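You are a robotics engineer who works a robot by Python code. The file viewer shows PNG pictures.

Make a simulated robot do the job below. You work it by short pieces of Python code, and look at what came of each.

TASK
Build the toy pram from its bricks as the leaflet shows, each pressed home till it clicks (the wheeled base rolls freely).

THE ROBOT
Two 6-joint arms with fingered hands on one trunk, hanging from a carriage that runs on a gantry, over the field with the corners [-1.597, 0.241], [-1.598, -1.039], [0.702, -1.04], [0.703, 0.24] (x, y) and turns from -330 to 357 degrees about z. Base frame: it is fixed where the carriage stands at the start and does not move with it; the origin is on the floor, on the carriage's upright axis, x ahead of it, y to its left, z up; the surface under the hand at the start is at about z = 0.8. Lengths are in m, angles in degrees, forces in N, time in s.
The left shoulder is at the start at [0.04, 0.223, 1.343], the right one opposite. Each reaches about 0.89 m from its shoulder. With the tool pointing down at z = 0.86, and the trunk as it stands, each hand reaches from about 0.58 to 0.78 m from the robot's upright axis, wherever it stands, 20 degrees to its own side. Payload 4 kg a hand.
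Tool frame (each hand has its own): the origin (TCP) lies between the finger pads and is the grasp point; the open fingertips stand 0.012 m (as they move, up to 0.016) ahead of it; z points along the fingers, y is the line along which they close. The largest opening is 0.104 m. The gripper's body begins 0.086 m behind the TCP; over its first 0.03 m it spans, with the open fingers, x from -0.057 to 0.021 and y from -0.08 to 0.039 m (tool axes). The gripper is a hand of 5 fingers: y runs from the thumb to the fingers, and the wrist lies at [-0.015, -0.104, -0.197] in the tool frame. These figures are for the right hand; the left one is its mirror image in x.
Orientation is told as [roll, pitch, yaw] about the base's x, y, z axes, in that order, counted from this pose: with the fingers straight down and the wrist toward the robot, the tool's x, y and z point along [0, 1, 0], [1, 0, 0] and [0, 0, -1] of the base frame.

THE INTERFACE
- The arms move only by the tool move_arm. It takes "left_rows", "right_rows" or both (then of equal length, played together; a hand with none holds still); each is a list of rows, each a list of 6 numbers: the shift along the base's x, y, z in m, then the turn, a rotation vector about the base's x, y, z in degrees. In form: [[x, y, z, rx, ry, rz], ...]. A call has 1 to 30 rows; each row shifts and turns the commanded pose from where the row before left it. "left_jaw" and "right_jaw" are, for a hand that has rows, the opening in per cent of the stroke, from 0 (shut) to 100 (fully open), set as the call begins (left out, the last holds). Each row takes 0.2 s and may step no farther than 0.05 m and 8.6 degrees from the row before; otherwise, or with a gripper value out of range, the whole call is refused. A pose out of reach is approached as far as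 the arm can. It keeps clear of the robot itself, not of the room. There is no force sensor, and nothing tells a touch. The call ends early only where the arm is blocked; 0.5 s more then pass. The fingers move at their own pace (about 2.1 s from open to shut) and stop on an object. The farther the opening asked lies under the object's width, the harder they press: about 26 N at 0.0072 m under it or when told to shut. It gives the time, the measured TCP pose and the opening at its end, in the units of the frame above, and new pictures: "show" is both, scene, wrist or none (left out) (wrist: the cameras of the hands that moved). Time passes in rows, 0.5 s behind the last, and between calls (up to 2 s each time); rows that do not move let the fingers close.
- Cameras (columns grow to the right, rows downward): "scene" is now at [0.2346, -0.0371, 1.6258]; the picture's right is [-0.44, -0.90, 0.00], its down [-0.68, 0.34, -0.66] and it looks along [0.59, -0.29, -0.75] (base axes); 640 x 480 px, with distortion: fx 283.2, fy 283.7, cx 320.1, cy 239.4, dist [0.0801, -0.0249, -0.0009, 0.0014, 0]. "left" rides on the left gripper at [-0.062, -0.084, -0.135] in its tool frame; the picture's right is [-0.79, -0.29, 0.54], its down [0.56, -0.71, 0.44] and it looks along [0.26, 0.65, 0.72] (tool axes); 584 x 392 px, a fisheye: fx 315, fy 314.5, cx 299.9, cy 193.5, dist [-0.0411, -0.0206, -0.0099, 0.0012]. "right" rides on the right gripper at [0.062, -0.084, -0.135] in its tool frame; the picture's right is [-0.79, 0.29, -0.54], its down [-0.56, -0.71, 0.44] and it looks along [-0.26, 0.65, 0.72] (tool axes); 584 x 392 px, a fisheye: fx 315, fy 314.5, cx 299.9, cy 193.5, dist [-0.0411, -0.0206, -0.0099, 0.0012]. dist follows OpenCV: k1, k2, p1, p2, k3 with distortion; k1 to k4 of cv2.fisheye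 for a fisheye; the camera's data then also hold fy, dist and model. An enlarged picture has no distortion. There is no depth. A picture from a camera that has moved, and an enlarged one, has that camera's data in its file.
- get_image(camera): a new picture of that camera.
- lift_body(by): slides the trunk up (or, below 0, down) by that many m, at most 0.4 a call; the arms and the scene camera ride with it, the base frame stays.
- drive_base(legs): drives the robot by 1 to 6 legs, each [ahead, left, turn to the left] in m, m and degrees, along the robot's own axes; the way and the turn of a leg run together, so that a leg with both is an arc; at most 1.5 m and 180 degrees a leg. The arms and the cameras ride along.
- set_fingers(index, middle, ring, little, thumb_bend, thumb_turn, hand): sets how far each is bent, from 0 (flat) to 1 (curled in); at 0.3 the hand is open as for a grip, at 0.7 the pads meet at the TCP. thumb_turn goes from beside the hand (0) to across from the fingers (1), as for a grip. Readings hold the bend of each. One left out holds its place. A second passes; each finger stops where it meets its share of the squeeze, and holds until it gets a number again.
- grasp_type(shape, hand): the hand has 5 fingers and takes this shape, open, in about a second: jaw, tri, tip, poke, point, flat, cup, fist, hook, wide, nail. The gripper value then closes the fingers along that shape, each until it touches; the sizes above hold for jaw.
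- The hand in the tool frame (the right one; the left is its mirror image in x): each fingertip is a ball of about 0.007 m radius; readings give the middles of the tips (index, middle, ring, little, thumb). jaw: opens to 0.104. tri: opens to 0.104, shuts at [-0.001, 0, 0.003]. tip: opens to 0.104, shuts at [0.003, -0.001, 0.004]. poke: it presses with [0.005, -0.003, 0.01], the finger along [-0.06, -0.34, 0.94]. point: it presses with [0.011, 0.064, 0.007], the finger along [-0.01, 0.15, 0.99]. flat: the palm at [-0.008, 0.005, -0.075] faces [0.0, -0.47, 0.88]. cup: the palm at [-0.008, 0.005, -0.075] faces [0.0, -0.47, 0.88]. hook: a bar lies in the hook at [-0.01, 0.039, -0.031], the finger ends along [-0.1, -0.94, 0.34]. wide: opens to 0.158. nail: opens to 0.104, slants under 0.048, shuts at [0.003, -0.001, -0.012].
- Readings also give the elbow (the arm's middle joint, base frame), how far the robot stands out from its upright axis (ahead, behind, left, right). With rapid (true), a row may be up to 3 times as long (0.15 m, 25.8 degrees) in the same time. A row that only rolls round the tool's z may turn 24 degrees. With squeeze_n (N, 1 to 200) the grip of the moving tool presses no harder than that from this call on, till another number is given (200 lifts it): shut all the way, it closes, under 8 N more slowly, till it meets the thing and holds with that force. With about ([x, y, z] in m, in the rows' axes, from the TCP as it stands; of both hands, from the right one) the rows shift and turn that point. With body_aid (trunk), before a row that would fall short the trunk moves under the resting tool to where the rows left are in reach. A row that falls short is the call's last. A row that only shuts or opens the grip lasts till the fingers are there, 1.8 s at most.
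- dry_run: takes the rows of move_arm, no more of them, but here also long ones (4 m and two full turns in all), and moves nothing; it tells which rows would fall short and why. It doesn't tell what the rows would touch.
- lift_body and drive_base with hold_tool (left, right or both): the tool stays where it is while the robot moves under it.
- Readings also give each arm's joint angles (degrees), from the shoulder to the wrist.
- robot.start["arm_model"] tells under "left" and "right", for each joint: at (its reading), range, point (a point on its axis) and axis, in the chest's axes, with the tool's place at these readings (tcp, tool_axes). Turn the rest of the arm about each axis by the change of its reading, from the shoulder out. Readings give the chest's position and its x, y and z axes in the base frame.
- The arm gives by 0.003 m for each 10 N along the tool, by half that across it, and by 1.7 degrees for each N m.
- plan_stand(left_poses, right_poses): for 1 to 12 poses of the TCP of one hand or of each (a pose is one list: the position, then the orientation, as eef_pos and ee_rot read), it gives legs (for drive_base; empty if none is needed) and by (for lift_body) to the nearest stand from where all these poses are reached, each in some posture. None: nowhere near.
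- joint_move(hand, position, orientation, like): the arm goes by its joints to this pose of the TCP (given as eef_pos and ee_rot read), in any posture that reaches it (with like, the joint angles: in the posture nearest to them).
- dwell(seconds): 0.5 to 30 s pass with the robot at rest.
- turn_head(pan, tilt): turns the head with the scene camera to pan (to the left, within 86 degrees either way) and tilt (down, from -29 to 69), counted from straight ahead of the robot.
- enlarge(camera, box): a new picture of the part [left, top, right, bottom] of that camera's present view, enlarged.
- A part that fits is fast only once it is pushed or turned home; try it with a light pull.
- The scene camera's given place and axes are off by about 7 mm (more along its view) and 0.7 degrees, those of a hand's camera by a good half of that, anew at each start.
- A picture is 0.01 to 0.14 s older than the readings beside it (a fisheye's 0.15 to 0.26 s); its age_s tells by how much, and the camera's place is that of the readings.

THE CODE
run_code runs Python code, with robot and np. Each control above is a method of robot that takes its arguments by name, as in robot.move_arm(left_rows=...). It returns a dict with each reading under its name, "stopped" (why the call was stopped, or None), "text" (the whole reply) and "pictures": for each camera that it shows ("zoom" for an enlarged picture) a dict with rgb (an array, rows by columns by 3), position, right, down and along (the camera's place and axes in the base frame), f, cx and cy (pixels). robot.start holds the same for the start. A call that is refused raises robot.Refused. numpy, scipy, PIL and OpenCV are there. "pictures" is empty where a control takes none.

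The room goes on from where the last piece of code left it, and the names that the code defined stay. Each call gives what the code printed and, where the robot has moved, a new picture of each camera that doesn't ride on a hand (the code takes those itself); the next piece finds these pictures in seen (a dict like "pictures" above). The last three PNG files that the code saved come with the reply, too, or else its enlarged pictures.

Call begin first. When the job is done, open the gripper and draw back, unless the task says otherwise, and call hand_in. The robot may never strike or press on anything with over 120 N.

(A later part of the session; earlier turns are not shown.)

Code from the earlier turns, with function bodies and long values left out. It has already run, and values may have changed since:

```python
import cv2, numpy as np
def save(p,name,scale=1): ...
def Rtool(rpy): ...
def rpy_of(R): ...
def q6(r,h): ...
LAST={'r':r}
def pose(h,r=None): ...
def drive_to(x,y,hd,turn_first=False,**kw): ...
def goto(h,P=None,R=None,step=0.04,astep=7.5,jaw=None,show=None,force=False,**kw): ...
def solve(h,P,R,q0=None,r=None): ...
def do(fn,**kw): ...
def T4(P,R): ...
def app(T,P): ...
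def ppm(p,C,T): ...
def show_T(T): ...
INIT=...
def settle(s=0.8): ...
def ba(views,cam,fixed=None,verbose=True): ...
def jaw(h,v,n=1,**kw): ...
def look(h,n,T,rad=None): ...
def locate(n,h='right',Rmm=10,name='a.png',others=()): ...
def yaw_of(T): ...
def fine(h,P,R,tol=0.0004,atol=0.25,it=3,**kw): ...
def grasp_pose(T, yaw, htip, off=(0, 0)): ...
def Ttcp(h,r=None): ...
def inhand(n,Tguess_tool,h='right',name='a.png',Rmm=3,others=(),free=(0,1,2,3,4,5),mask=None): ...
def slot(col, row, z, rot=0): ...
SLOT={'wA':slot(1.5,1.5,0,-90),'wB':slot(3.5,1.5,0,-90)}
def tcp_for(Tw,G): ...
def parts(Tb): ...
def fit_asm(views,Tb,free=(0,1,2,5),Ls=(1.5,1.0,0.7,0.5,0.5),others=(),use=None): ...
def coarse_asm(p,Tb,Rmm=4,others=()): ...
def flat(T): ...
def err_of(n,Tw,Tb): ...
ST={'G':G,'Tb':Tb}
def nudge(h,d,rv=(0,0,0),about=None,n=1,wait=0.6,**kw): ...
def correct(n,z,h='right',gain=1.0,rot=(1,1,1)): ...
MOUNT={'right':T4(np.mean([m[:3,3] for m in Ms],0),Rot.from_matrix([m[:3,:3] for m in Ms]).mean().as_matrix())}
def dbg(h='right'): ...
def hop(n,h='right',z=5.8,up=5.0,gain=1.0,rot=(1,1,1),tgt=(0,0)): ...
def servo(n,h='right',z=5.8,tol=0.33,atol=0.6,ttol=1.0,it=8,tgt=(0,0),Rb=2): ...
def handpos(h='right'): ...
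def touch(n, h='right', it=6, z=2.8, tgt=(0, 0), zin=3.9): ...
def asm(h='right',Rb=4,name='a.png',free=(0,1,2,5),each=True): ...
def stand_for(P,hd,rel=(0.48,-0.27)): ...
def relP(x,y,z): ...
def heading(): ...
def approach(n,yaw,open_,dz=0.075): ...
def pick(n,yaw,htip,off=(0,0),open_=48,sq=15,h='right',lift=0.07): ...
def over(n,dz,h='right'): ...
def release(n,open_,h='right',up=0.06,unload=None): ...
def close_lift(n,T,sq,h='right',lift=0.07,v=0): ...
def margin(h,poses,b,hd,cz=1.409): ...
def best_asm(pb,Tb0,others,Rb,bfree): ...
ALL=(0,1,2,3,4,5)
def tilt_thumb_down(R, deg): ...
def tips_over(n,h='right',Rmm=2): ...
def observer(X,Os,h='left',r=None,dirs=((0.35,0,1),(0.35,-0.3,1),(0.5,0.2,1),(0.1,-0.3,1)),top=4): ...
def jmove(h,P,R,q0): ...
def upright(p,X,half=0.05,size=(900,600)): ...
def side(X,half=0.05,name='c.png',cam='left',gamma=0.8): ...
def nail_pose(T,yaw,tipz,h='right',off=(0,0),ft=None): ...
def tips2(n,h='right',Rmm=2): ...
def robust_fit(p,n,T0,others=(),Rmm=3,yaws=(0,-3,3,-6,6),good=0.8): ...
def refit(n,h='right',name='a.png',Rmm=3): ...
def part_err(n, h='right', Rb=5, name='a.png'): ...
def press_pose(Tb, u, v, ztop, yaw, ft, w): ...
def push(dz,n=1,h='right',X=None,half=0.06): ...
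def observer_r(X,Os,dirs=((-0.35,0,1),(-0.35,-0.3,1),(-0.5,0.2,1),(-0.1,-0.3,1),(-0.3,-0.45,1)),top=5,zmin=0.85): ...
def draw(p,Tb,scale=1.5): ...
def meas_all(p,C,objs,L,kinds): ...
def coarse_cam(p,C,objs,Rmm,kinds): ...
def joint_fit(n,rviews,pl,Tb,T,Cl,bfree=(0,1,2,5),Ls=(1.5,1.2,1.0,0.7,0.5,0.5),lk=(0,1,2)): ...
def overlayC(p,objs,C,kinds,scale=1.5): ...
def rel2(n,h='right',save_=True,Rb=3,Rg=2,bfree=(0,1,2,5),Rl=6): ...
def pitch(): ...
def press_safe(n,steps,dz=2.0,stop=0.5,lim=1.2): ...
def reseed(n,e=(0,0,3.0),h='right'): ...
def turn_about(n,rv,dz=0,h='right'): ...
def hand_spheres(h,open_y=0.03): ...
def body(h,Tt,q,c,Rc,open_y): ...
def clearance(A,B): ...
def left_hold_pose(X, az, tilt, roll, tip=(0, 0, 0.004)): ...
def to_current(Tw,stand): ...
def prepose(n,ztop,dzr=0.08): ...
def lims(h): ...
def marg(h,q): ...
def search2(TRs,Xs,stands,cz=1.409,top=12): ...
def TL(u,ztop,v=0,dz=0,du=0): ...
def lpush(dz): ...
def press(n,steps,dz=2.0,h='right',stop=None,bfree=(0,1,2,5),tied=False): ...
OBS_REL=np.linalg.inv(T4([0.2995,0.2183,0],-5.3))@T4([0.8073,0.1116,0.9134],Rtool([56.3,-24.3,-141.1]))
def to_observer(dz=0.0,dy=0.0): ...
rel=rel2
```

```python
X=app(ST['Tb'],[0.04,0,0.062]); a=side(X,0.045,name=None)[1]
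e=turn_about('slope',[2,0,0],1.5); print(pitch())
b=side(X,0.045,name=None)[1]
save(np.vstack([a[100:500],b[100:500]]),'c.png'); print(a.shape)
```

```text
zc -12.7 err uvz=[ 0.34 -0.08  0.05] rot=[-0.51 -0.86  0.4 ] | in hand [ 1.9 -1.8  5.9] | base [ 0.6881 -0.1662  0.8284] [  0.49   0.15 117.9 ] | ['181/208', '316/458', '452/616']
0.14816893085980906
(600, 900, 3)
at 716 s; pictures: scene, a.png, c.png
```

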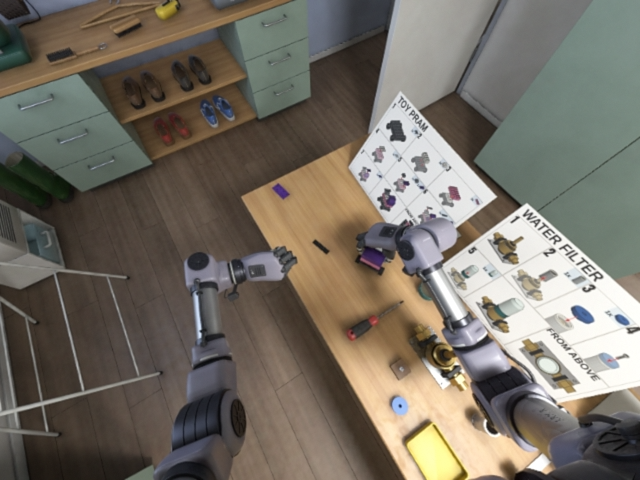

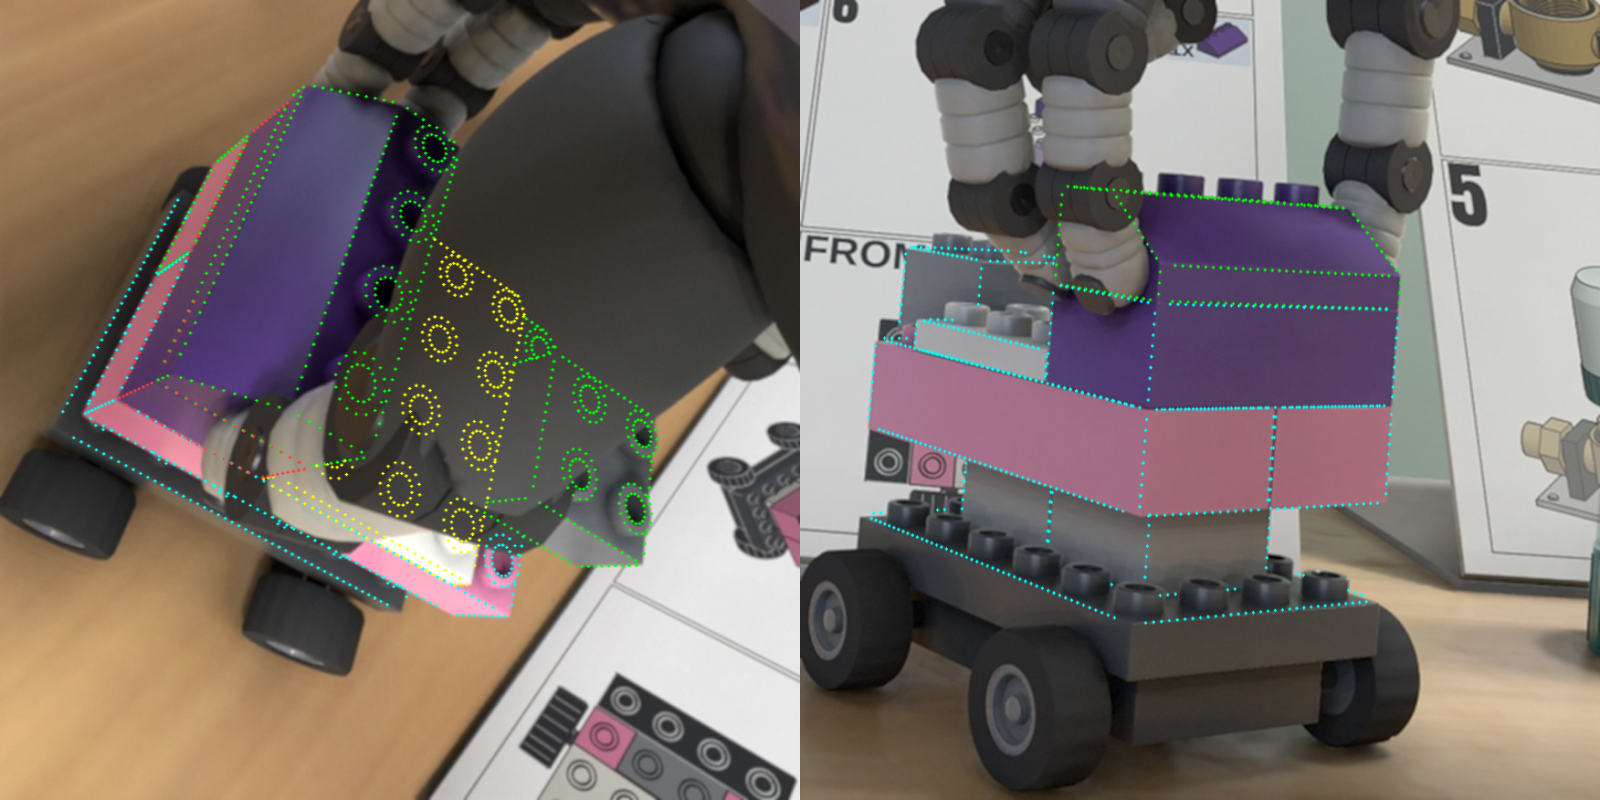

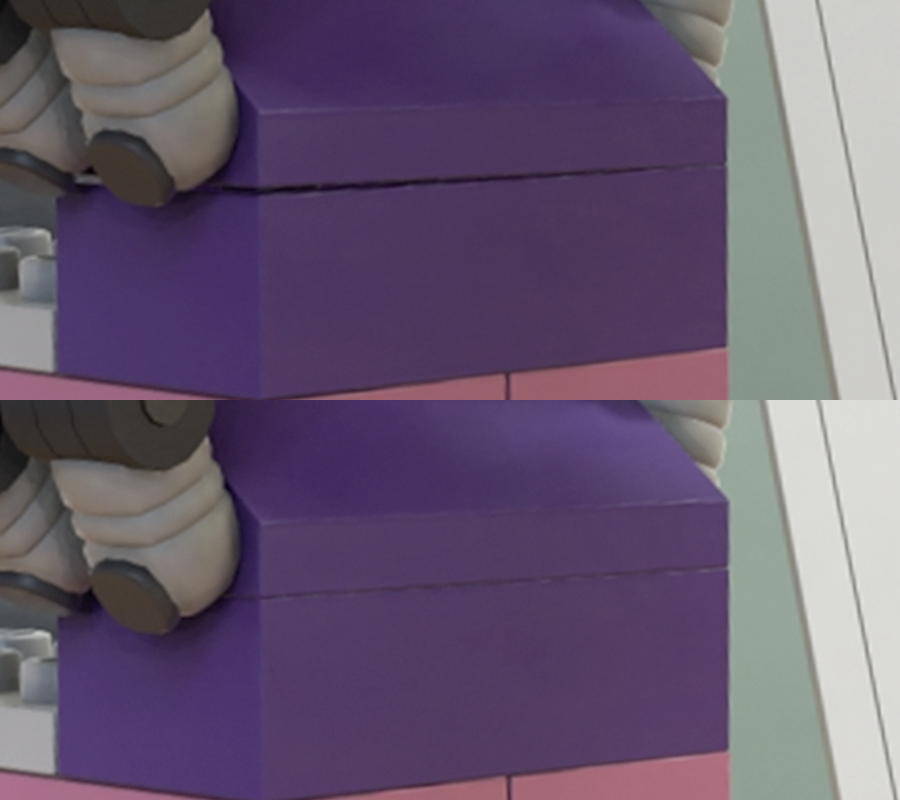

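```python
Rb=ST['Tb'][:3,:3]
nudge('right',[0,0,0.003],Rb@np.array([-2,0,0]),about=ST['T'][:3,3]-pose('right')[0],n=2); ST['zc']+=3
release('slope',78,unload=7.5)
asm(Rb=8)
X=app(ST['Tb'],[0.02,0,0.06]); side(X,0.065)
```

```text
asm p=[ 0.6857 -0.1635  0.8288] rpy=[  0.     0.   118.24] {'n': 701, 'inl': 516, 'med': 0.116}
    base dz -3.20 [-0.81 -4.16  0.14] 59 97
    pinkB dz -0.89 [-1.49  1.08 -0.  ] 41 76
    pinkA dz -0.70 [-1.76  0.75 -0.01] 94 191
    wplate dz -0.04 [-0.36  0.   -0.  ] 129 396
    pbrick dz -0.65 [-0.51 -0.06 -0.  ] 61 104
    grey dz -0.34 [-1.57  0.1   0.  ] 32 219
    slope dz 0.20 [-0.67 -0.81 -0.  ] 173 316
at 724 s; pictures: scene, a.png, c.png
```

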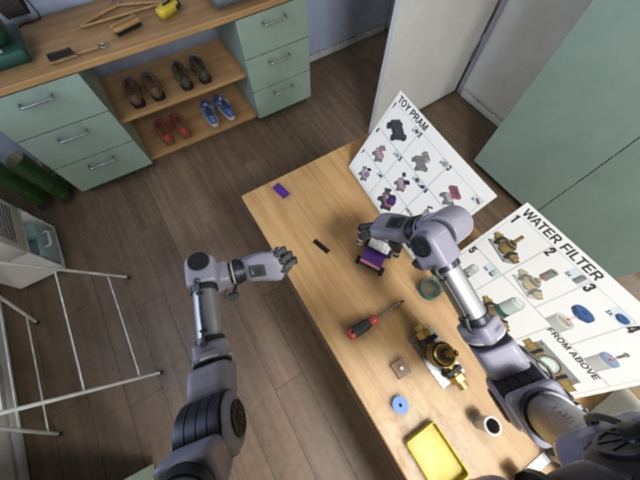

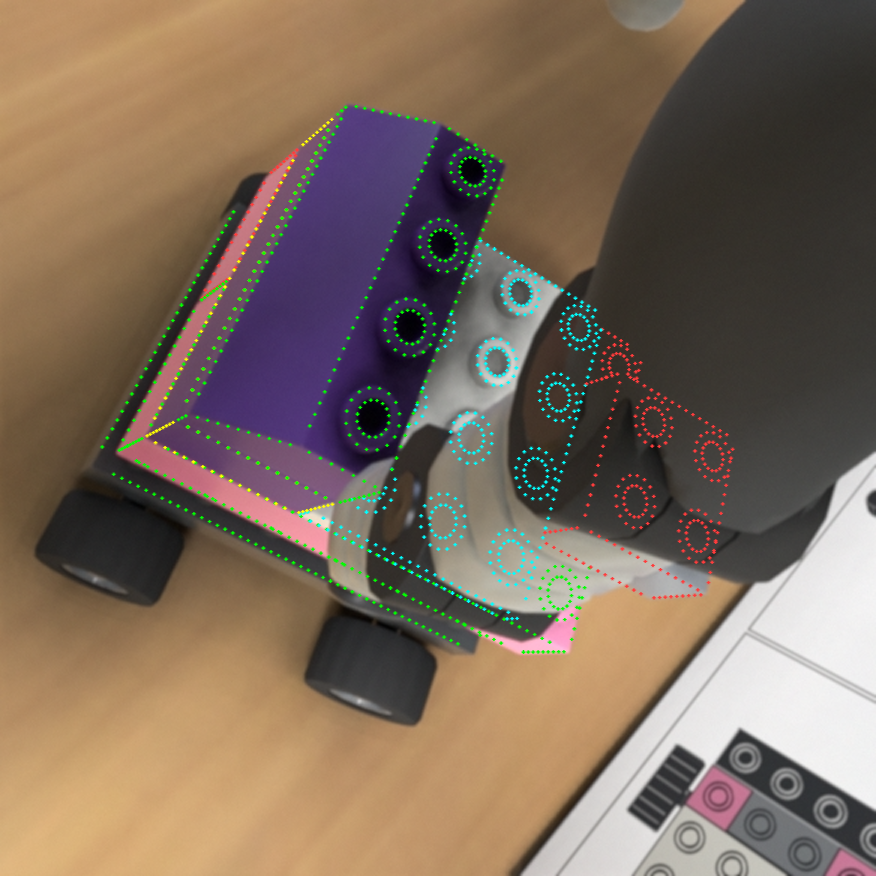

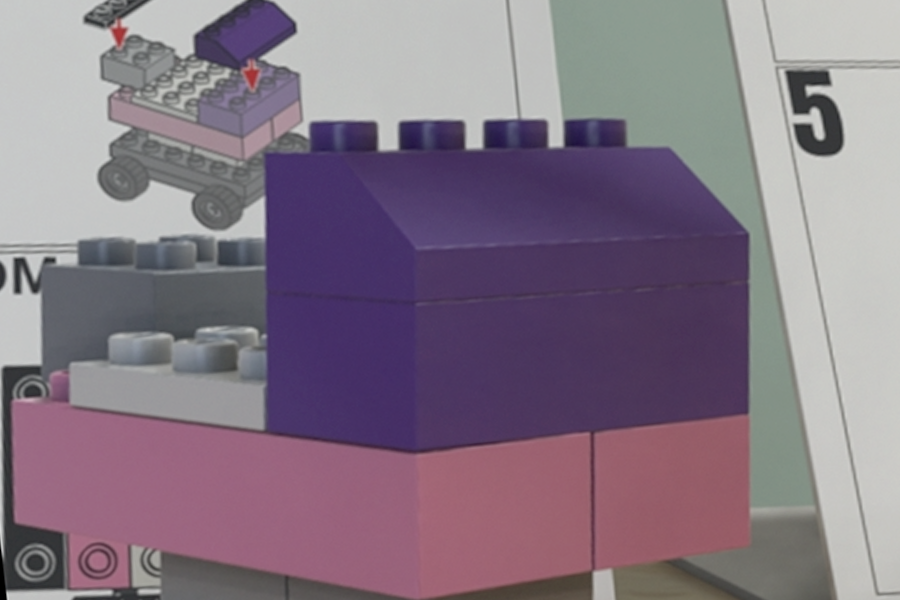

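```python
goto('right',pose('right')[0]+[0,0,0.04]); 
print(pose('right')[0],LAST['r']['right_ee_rot'],q6(LAST['r'],'right'))
print(show_T(INIT['black']),show_T(INIT['pplate']))
Pb=INIT['black'][:3,3].copy(); Pb[2]=0.797
def try_stand(st,P,yaw,h='right',q0=None):
    T=to_current(T4(P,Rtool([0,0,yaw])),st); q,e,pts=solve(h,T[:3,3],T[:3,:3],q0); return q.round(0),round(e,4)
for hd in (-10,-5,0,5):
    for x in (0.30,0.34,0.38):
        print(hd,x,try_stand((x,0.235,hd),Pb,-73.4))
```

```text
[ 0.6708 -0.1369  0.9968] [0.6, -0.9, 28.5] [ -1.3  22.6 121.   41.1 -82.3 -21.6]
p=[ 0.8107 -0.0403  0.8022] rpy=[ 0.   0.  16.6] p=[ 1.0731 -0.0291  0.8022] rpy=[ 0.  0. 11.]
-10 0.3 (array([ 25., -12.,  37., -58., -62.,  97.]), np.float64(0.0617))
-10 0.34 (array([ 15., -12.,  52., -58., -64.,  92.]), np.float64(0.0705))
-10 0.38 (array([  8., -12.,  62., -58., -64.,  88.]), np.float64(0.077))
-5 0.3 (array([ 21., -12.,  44., -54., -65.,  96.]), np.float64(0.0149))
-5 0.34 (array([ 13., -12.,  57., -54., -66.,  92.]), np.float64(0.0258))
-5 0.38 (array([  5., -12.,  66., -54., -67.,  89.]), np.float64(0.035))
0 0.3 (array([ 17.,  -9.,  51., -49., -67.,  95.]), np.float64(0.0))
0 0.34 (array([ 10., -10.,  62., -50., -69.,  92.]), np.float64(0.0))
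0 0.38 (array([  3., -11.,  71., -50., -69.,  90.]), np.float64(0.0))
5 0.3 (array([ 14.,  -5.,  58., -45., -70.,  95.]), np.float64(0.0))
5 0.34 (array([  6.,  -6.,  67., -45., -72.,  93.]), np.float64(0.0))
5 0.38 (array([ -0.,  -7.,  75., -46., -72.,  92.]), np.float64(0.0))
at 725 s; pictures: scene
```

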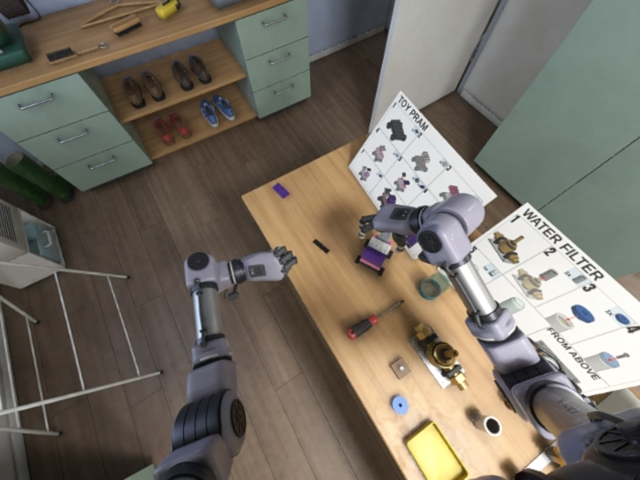

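```python
r=drive_to(0.32,0.23,8); print(r['robot x, y, heading'],r['stopped'])
r=do('grasp_type',shape='nail',hand='right')
jaw('right',30,1,squeeze_n=5)
goto('right',INIT['black'][:3,3]+[0,0,0.15],[0,0,-73.4]); 
T=approach('black',-73.4,30,dz=0.06)
print(q6(LAST['r'],'right'),LAST['r']['right_grip_width'],np.array(LAST['r']['right_fingertips'])*1000)
```

```text
[0.3138, 0.2285, 8.3] None
black p=[ 0.8113 -0.0418  0.8026] rpy=[ 0.    0.   16.52] {'n': 249, 'nvis': 251, 'inl': 233, 'med': 0.08525981148293708}
[  5.2  -4.5  81.7 -41.4 -83.   85.5] 0.0316 [[  8.   23.1 -12.3]
 [-10.2  -4.5 -48.3]
 [-26.3  -7.1 -55.3]
 [-41.4 -10.  -62.4]
 [  1.  -23.4 -13.2]]
at 735 s; pictures: scene, a.png
```

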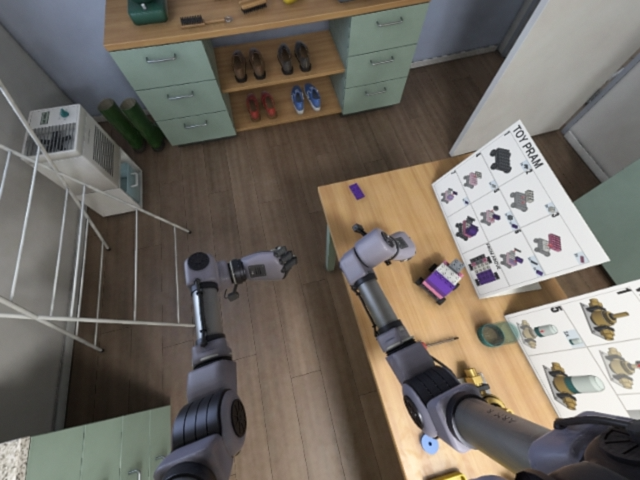

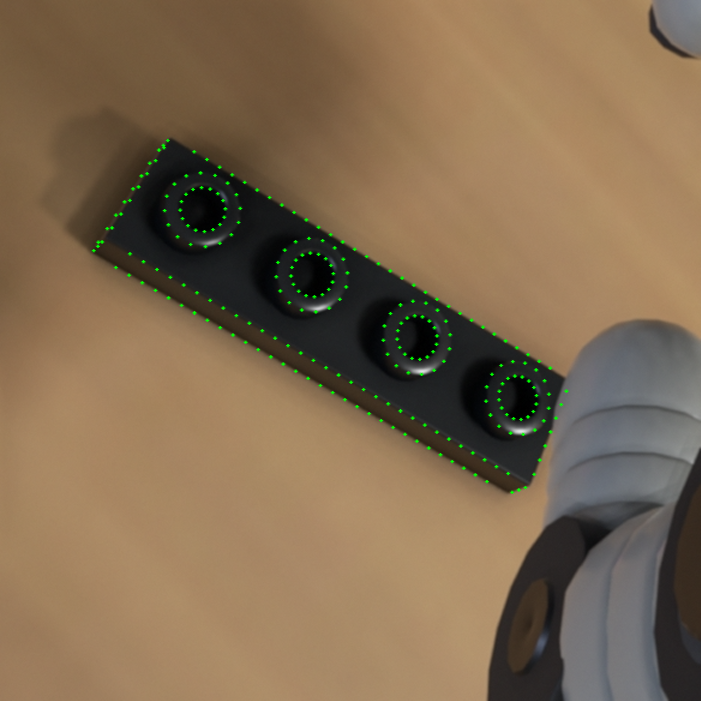

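```python
r=jaw('right',26,3); ft=np.array(r['right_fingertips'])*1000; print(ft[[0,4]],r['right_grip_width'])
T=INIT['black']; yawg=yaw_of(T)-90-11
P,R=nail_pose(T,yawg,0.022); goto('right',P,R,step=0.015); settle()
print(q6(LAST['r'],'right'))
T,loc=tips_over('black',Rmm=4); INIT['black']=T
Tt=Ttcp('right'); print(app(np.linalg.inv(T)@Tt,np.array(LAST['r']['right_fingertips'])[[0,4]])*1000)
```

```text
[[  8.8  20.1 -12.2]
 [  1.3 -22.  -13.7]] 0.0263
[ 11.   -4.4  64.6 -41.7 -81.6 102.3]
tcp in brick [-4.1  3.5  8.6] tips z [20.7 55.4 22.3] tcp z read 0.8118 166 202
[[ -1.0913 -19.1291  21.3312]
 [ -0.4362  23.6242  22.957 ]]
at 738 s; pictures: scene, b.png
```

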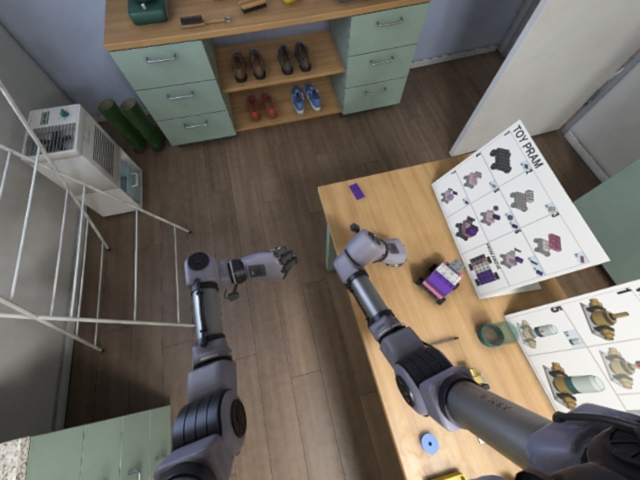

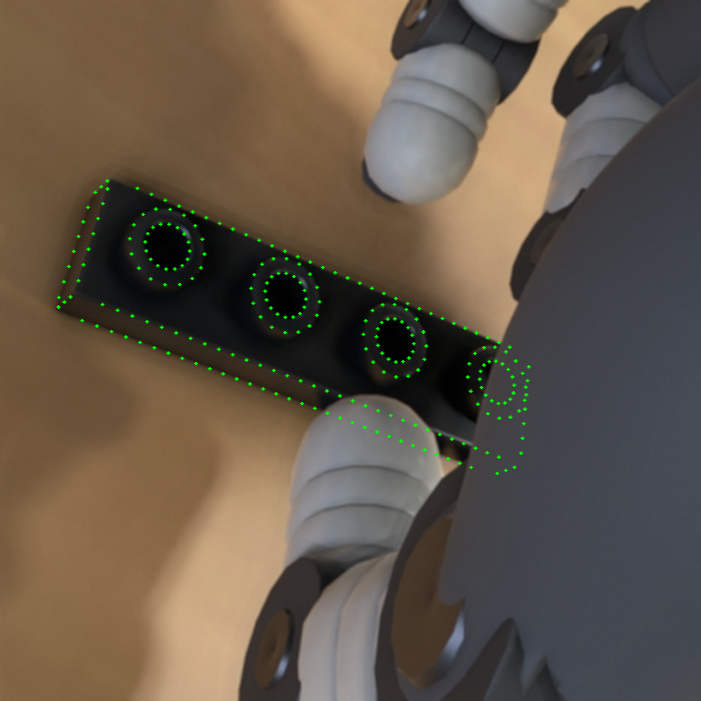

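```python
nudge('right',[0.0005,0,-0.012],n=3)
T,loc=tips_over('black',Rmm=3); INIT['black']=T
for i in range(4):
    z0=pose('right')[0][2]; r=nudge('right',[0,0,-0.0015]); T,loc=tips_over('black'); INIT['black']=T
    print('  moved',round((z0-pose('right')[0][2])*1000,2),np.array(r['right_fingertips'])[[0,4]].ravel()*1000)
    if pose('right')[0][2]<0.7945: break
```

```text
tcp in brick [-3.2  2.9 -3.4] tips z [ 8.7 43.4 10.3] tcp z read 0.7991 135 190
tcp in brick [-3.2  3.  -5.3] tips z [ 6.8 41.6  8.4] tcp z read 0.7977 138 186
  moved 1.4 [  8.8  20.1 -12.2   1.3 -22.  -13.7]
tcp in brick [-3.1  2.8 -7.1] tips z [ 5.  39.7  6.6] tcp z read 0.7952 142 184
  moved 2.5 [  8.8  20.1 -12.2   1.3 -22.  -13.7]
tcp in brick [-2.9  2.7 -7.4] tips z [ 4.7 39.4  6.3] tcp z read 0.7949 137 183
  moved 0.3 [  8.8  20.1 -12.2   1.3 -22.  -13.7]
tcp in brick [-2.3  2.5 -8.4] tips z [ 3.7 38.4  5.3] tcp z read 0.7946 131 180
  moved 0.3 [  7.9  19.4 -12.2   0.4 -20.8 -13.7]
at 744 s; pictures: scene, b.png
```

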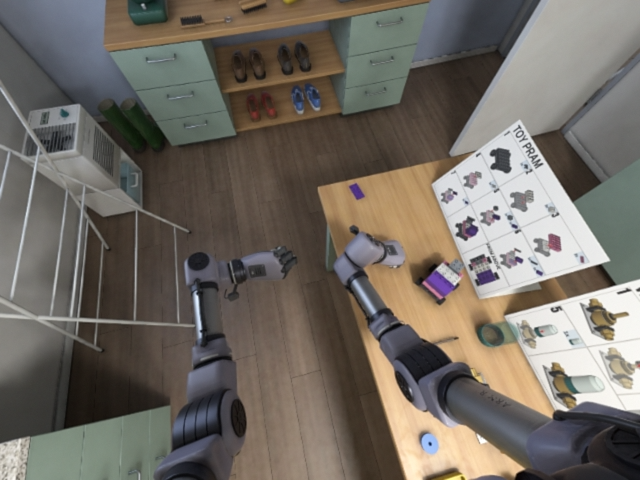

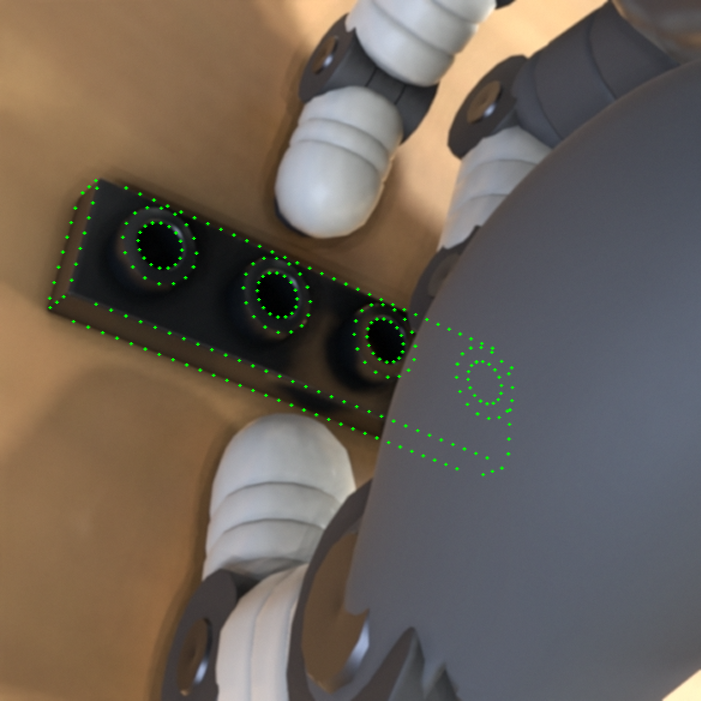

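```python
nudge('right',[0,0,0.001]); T,loc=tips_over('black'); INIT['black']=T
close_lift('black',T,5,lift=0.06)
refit('black')
```

```text
tcp in brick [-2.2  2.  -7.8] tips z [ 4.4 39.   5.2] tcp z read 0.7942 139 181
width 0.0118 nail [[  6.9  10.  -12. ]
 [-10.7  -4.  -53. ]
 [  0.1 -16.5 -13.3]]
width 0.0095
inhand black world p=[ 0.8089 -0.0413  0.8564] rpy=[ 4.09  0.75 14.74] tool [ 2.6 -1.8 -4.3] {'n': 151, 'nvis': 249, 'inl': 108, 'med': 0.14058064450438035}
world p=[ 0.8092 -0.0408  0.8578] rpy=[-6.99 -0.05 14.74] in hand [ 1.5 -0.7 -5.6] [-7.1 -0.3 99.8] {'n': 166, 'nvis': 250, 'inl': 135, 'med': 0.09134057155822012} 0.0095
at 751 s; pictures: scene, b.png, a.png
```

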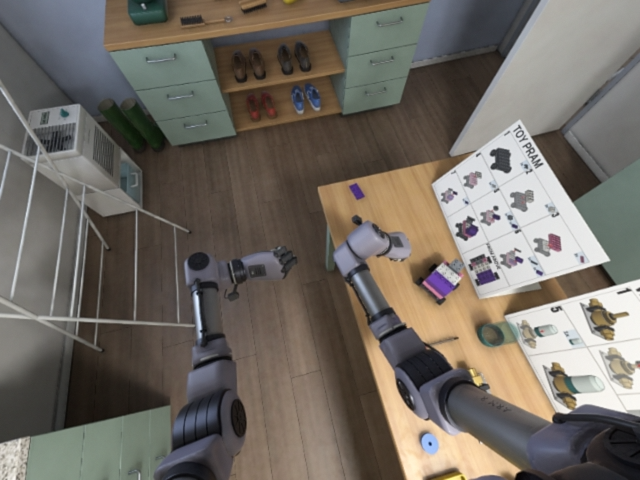

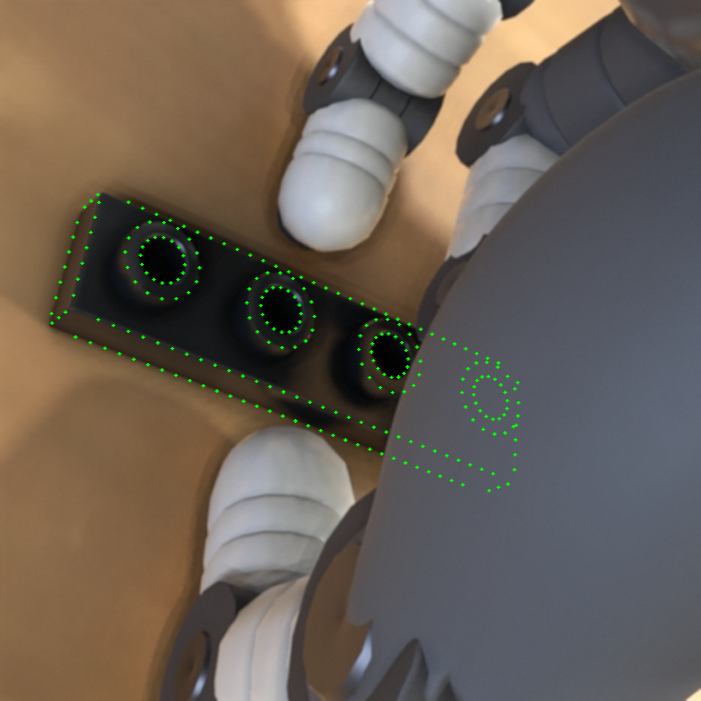

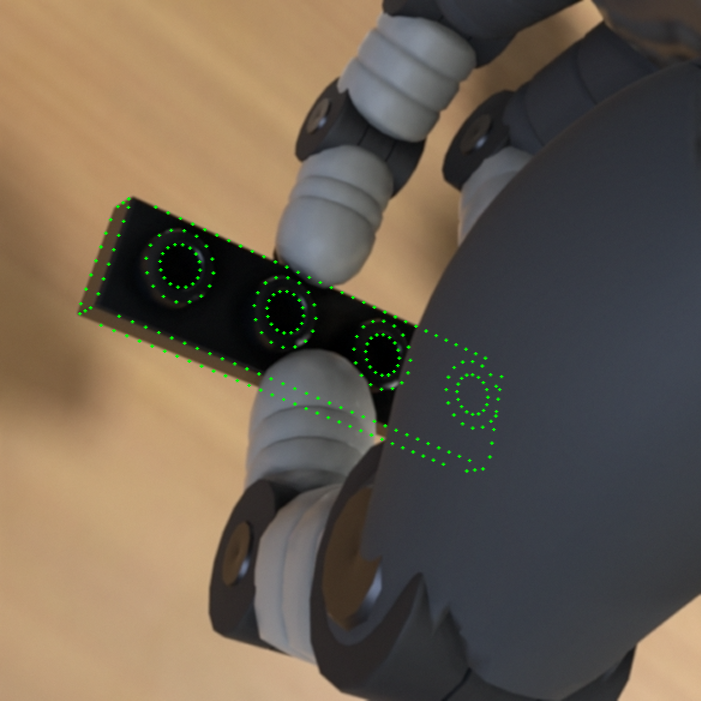

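```python
settle(1.0); refit('black',name=None)
T=Ttcp('right')@MOUNT['right']@ST['Gc']
p,im=side(T[:3,3],0.05); print(p['position'],pose('left')[0],LAST['r']['left_ee_rot'],q6(LAST['r'],'left'))
print(np.array(LAST['r']['right_fingertips'])[[0,4]]*1000)
print(OBS_REL.round(3))
```

```text
world p=[ 0.8092 -0.0407  0.8579] rpy=[-6.66 -0.02 14.82] in hand [ 1.5 -0.7 -5.7] [-6.8 -0.3 99.9] {'n': 167, 'nvis': 250, 'inl': 134, 'med': 0.07368776329915751} 0.0095
[0.7711 0.4039 0.9153] [0.8349 0.245  0.9287] [56.4, -24.2, -127.6] [  25.5   -8.6   59.3   73.4  -88.5 -145.1]
[[  7.2   9.  -12. ]
 [  0.3 -15.8 -12.5]]
[[ 0.632 -0.653  0.416  0.515]
 [-0.159 -0.635 -0.756 -0.059]
 [ 0.758  0.412 -0.506  0.913]
 [ 0.     0.     0.     1.   ]]
at 752 s; pictures: scene, c.png
```

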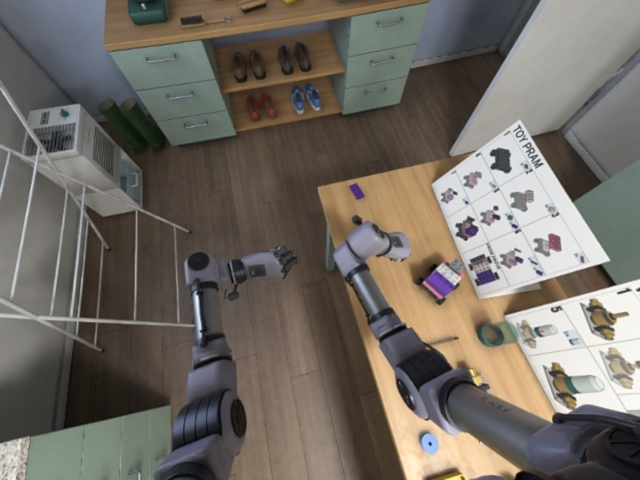

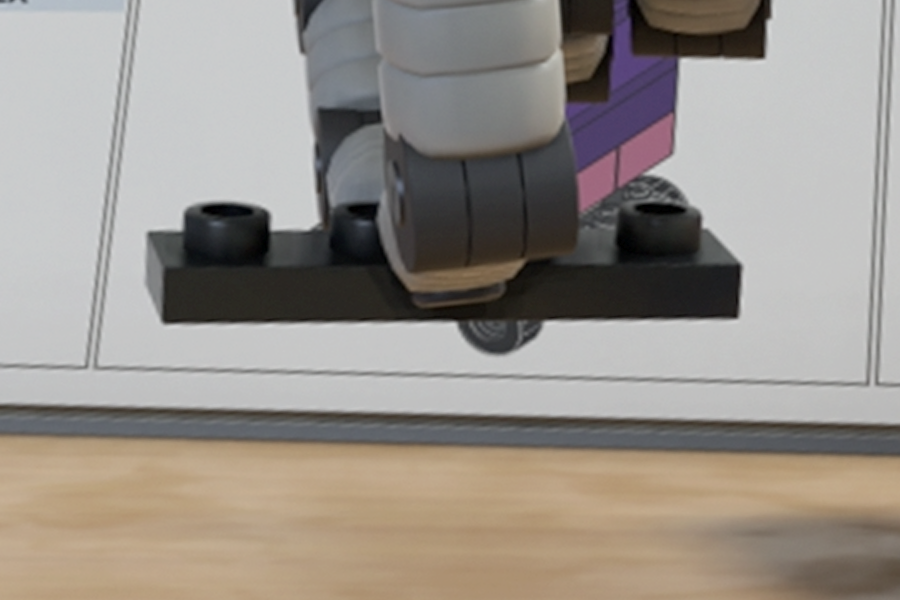

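```python
P=pose('right')[0].copy(); P[2]=0.975; goto('right',P,step=0.015)
r=drive_to(0.305,0.22,-4); print(r['robot x, y, heading'],r['stopped'],pose('right')[0],pose('left')[0])
settle(); refit('black',name=None)
T=Ttcp('right')@MOUNT['right']@ST['Gc']; print('held yaw',yaw_of(T),'slot yaw',yaw_of(ST['Tb']@SLOT['black']))
Tt=ST['Tb']@SLOT['black']; Tt[2,3]+=0.06; P,R=tcp_for(Tt,MOUNT['right']@ST['Gc']); print(P,rpy_of(R),solve('right',P,R)[:2])
Tt[2,3]-=0.06; P,R=tcp_for(Tt,MOUNT['right']@ST['Gc']); print(P,rpy_of(R),solve('right',P,R)[:2])
```

```text
[0.3066, 0.2215, -3.8] None [ 0.7304 -0.147   0.9754] [0.8177 0.1291 0.9284]
world p=[ 0.7307 -0.1454  0.9775] rpy=[ 2.96 10.67 -0.87] in hand [ 0.1 -1.1 -2.2] [ 2.8 10.5 96.3] {'n': 170, 'nvis': 251, 'inl': 131, 'med': 0.10311091594421302} 0.0077
held yaw -0.7590667500372652 slot yaw 28.236367358343255
[ 0.7129 -0.2138  0.9507] [ 10.7128  -1.6761 -67.9581] (array([ -5.6765,  11.2263, 108.1099, -20.7832, -78.1651,  71.1316]), np.float64(1.969507095653265e-08))
[ 0.7129 -0.2138  0.8907] [ 10.7128  -1.6761 -67.9581] (array([ -6.5946,   9.4897,  97.7452, -23.7752, -67.6485,  75.3748]), np.float64(9.772147445951435e-08))
at 756 s; pictures: scene, 1758_zoom.png
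```

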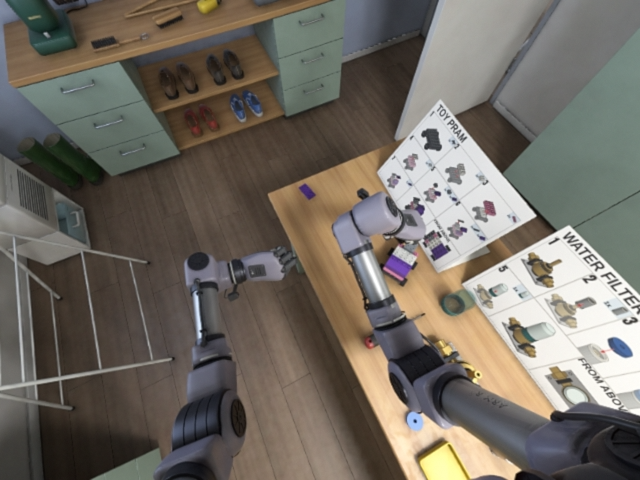

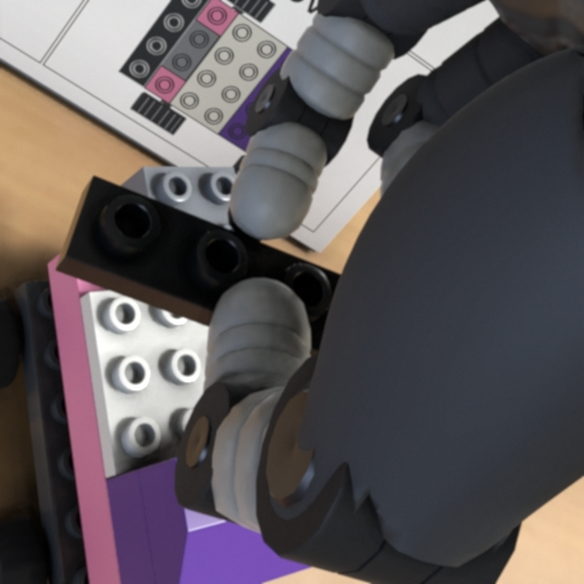

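```python
T=Ttcp('right')@MOUNT['right']@ST['Gc']
p,im=side(T[:3,3],0.05); refit('black',name='a.png')
print(np.array(LAST['r']['right_fingertips'])[[0,4]]*1000)
```

```text
world p=[ 0.7307 -0.1455  0.9775] rpy=[ 2.82 10.75 -0.89] in hand [ 0.1 -1.  -2.1] [ 2.7 10.6 96.3] {'n': 169, 'nvis': 251, 'inl': 131, 'med': 0.09094203472342824} 0.0077
[[  7.3   7.7 -12.3]
 [  0.6 -14.4 -12.6]]
at 756 s; pictures: c.png, a.png
```

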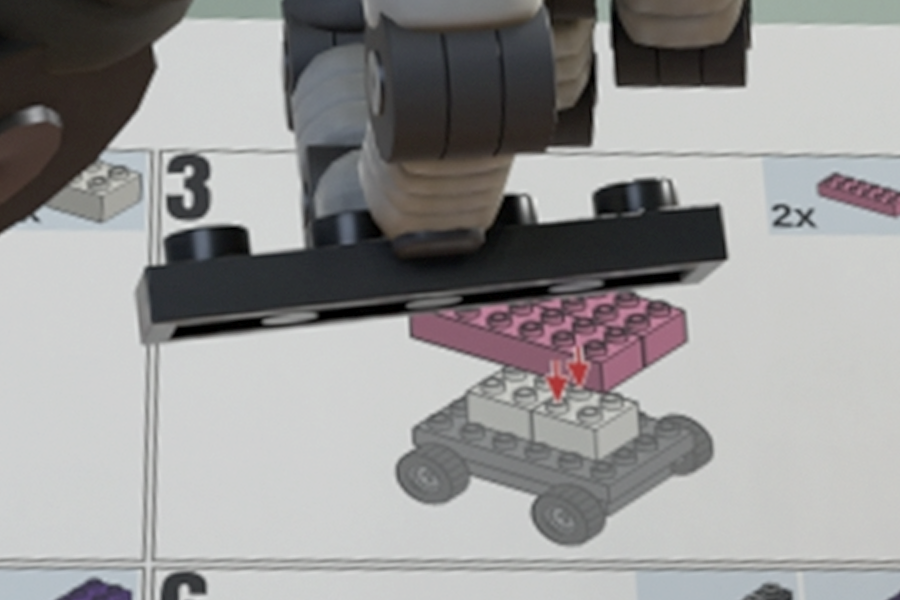

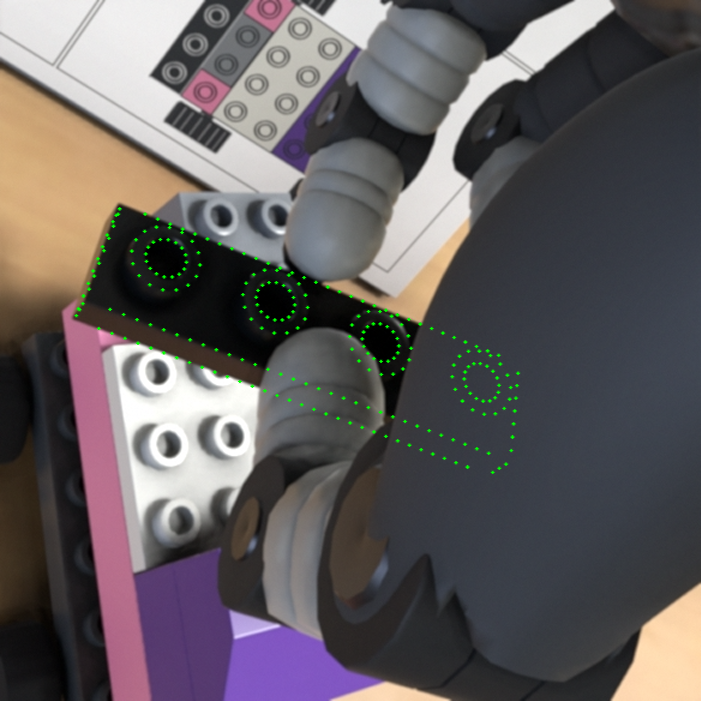

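```python
Tt=ST['Tb']@SLOT['black']; Tt[2,3]+=0.05; P,R=tcp_for(Tt,MOUNT['right']@ST['Gc'])
goto('right',P,R,step=0.008,astep=2.5); settle(0.5); refit('black',name=None)
Tt=ST['Tb']@SLOT['black']; Tt[2,3]+=0.018; P,R=tcp_for(Tt,MOUNT['right']@ST['Gc'])
goto('right',P,R,step=0.006,astep=2.5); 
to_observer(0.01,-0.08); refit('black',name=None)
ST.pop('zc',None)
e=rel('black',Rb=6,Rg=1.6)
```

```text
world p=[ 0.7121 -0.2118  0.9419] rpy=[ 0.26  0.29 28.19] in hand [ 0.1 -1.2 -2.3] [ 3.  10.6 96.5] {'n': 163, 'nvis': 251, 'inl': 127, 'med': 0.09842534726976922} 0.0077
Traceback (most recent call last):
  File "code140", line 5, in <module>
    to_observer(0.01,-0.08); refit('black',name=None)
    ~~~~~~~~~~~^^^^^^^^^^^^
  File "code122", line 9, in to_observer
    goto('left',P,Tl[:3,:3],step=0.025); settle(0.5); print('left at',((pose('left')[0]-P)*1000).round(1))
    ~~~~^^^^^^^^^^^^^^^^^^^^^^^^^^^^^^^
  File "code13", line 19, in goto
    if w>0.003 and not force: raise RuntimeError(f'unreachable {w:.4f} q={q}')
                              ^^^^^^^^^^^^^^^^^^^^^^^^^^^^^^^^^^^^^^^^^^^^^^^^
RuntimeError: unreachable 0.0639 q=[  28.5614  -11.6      50.826    67.6621  -81.862  -148.3544]
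at 762 s; pictures: scene, 1767_zoom.png
```

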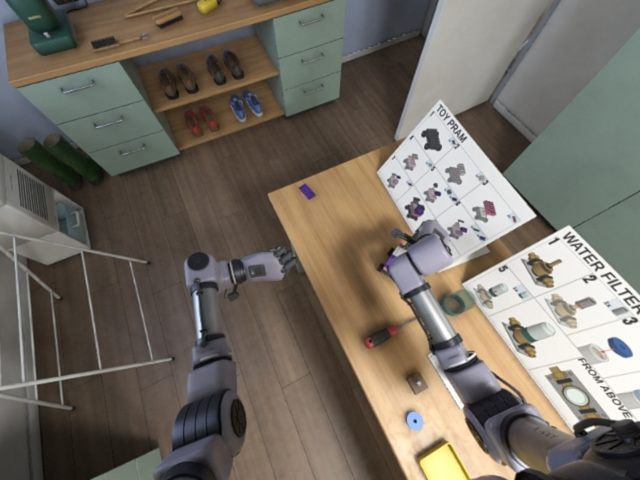

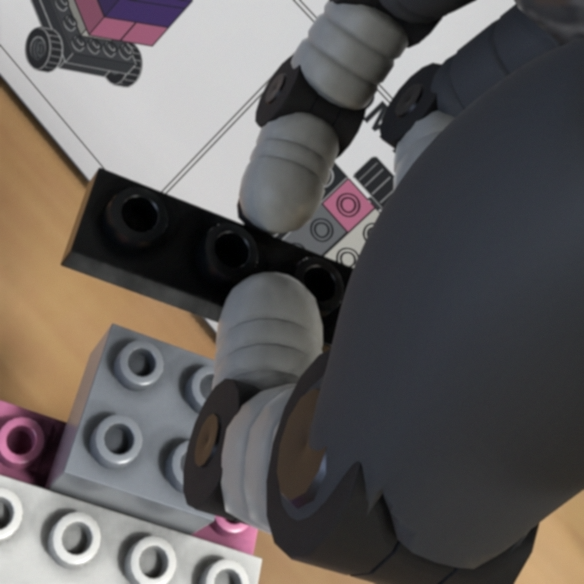

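```python
settle(0.5); refit('black',name=None)
ST.pop('zc',None)
asm(Rb=6,each=False,name='b.png')
e=rel('black',Rb=2,Rg=1.6)
```

```text
world p=[ 0.7122 -0.2094  0.9102] rpy=[-0.73 -0.19 28.62] in hand [ 0.1 -1.2 -2.3] [ 2.5 10.5 96.4] {'n': 163, 'nvis': 251, 'inl': 132, 'med': 0.08272833628726572} 0.0077
asm p=[ 0.6847 -0.1644  0.8278] rpy=[  0.     0.   118.41] {'n': 870, 'inl': 678, 'med': 0.103}
err uvz=[ 3.56 -3.63 19.17] rot=[-3.76  1.78  2.51] | in hand [ 1.1 -1.4 -2.9] | base [ 0.6847 -0.1644  0.8279] [  0.     0.   118.43] | ['119/168', '663/864', '524/804']
at 762 s; pictures: scene, b.png, a.png
```

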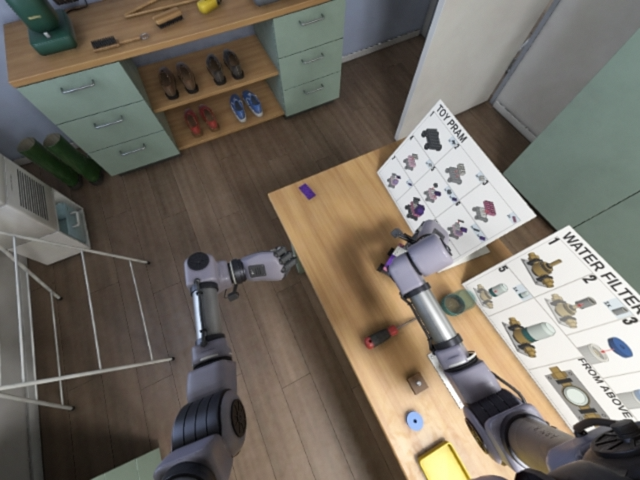

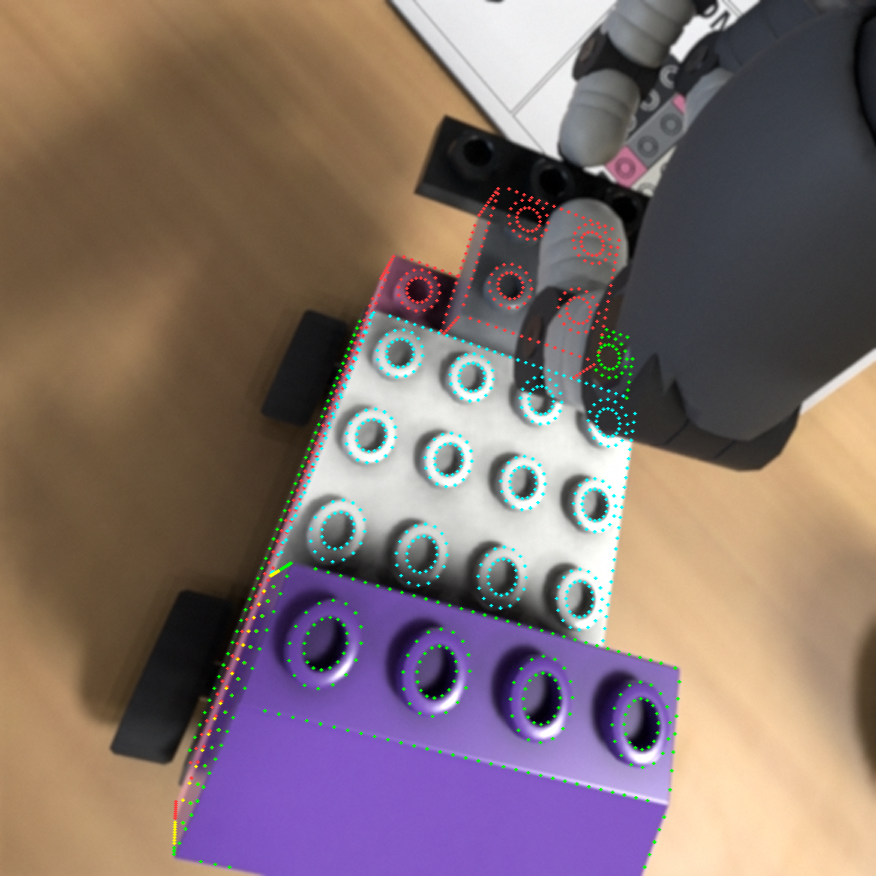

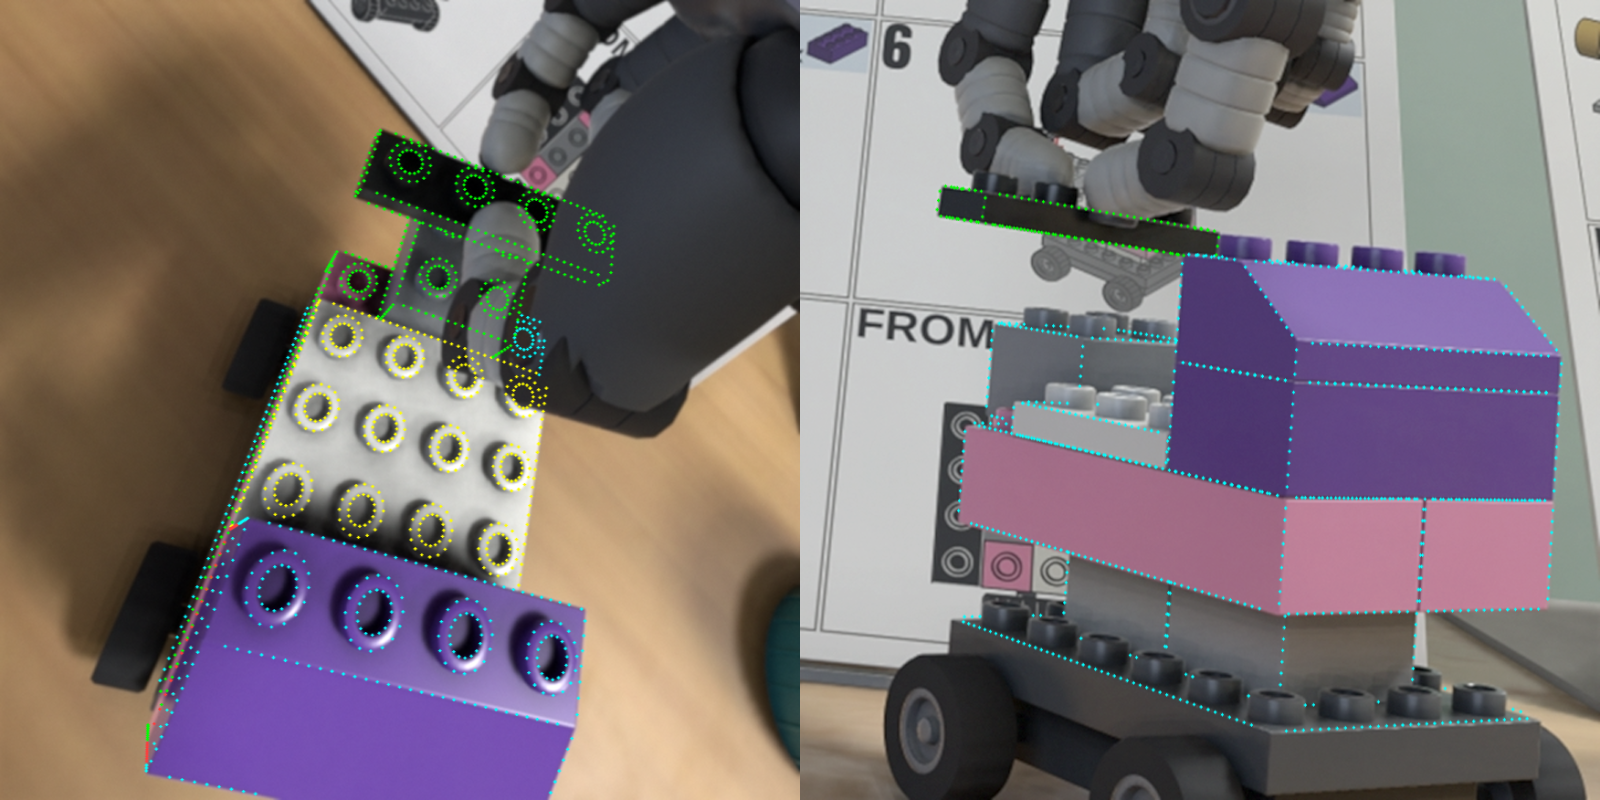

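```python
hop('black',z=10,up=0); e=rel('black',Rb=2,Rg=0)
e=rel('black',Rb=0,Rg=0)
```

```text
err uvz=[ 0.65 -0.03  9.99] rot=[-0.08 -2.    0.03] | in hand [ 1.1 -1.7 -2.9] | base [ 0.6862 -0.1642  0.8281] [  0.     0.   118.37] | ['124/165', '811/1025', '527/798']
err uvz=[ 0.48 -0.04  9.72] rot=[-0.5  -2.16  0.36] | in hand [ 1.  -1.5 -2.6] | base [ 0.6862 -0.1642  0.8281] [  0.     0.   118.38] | ['121/165', '805/1014', '536/792']
at 764 s; pictures: scene, a.png
```

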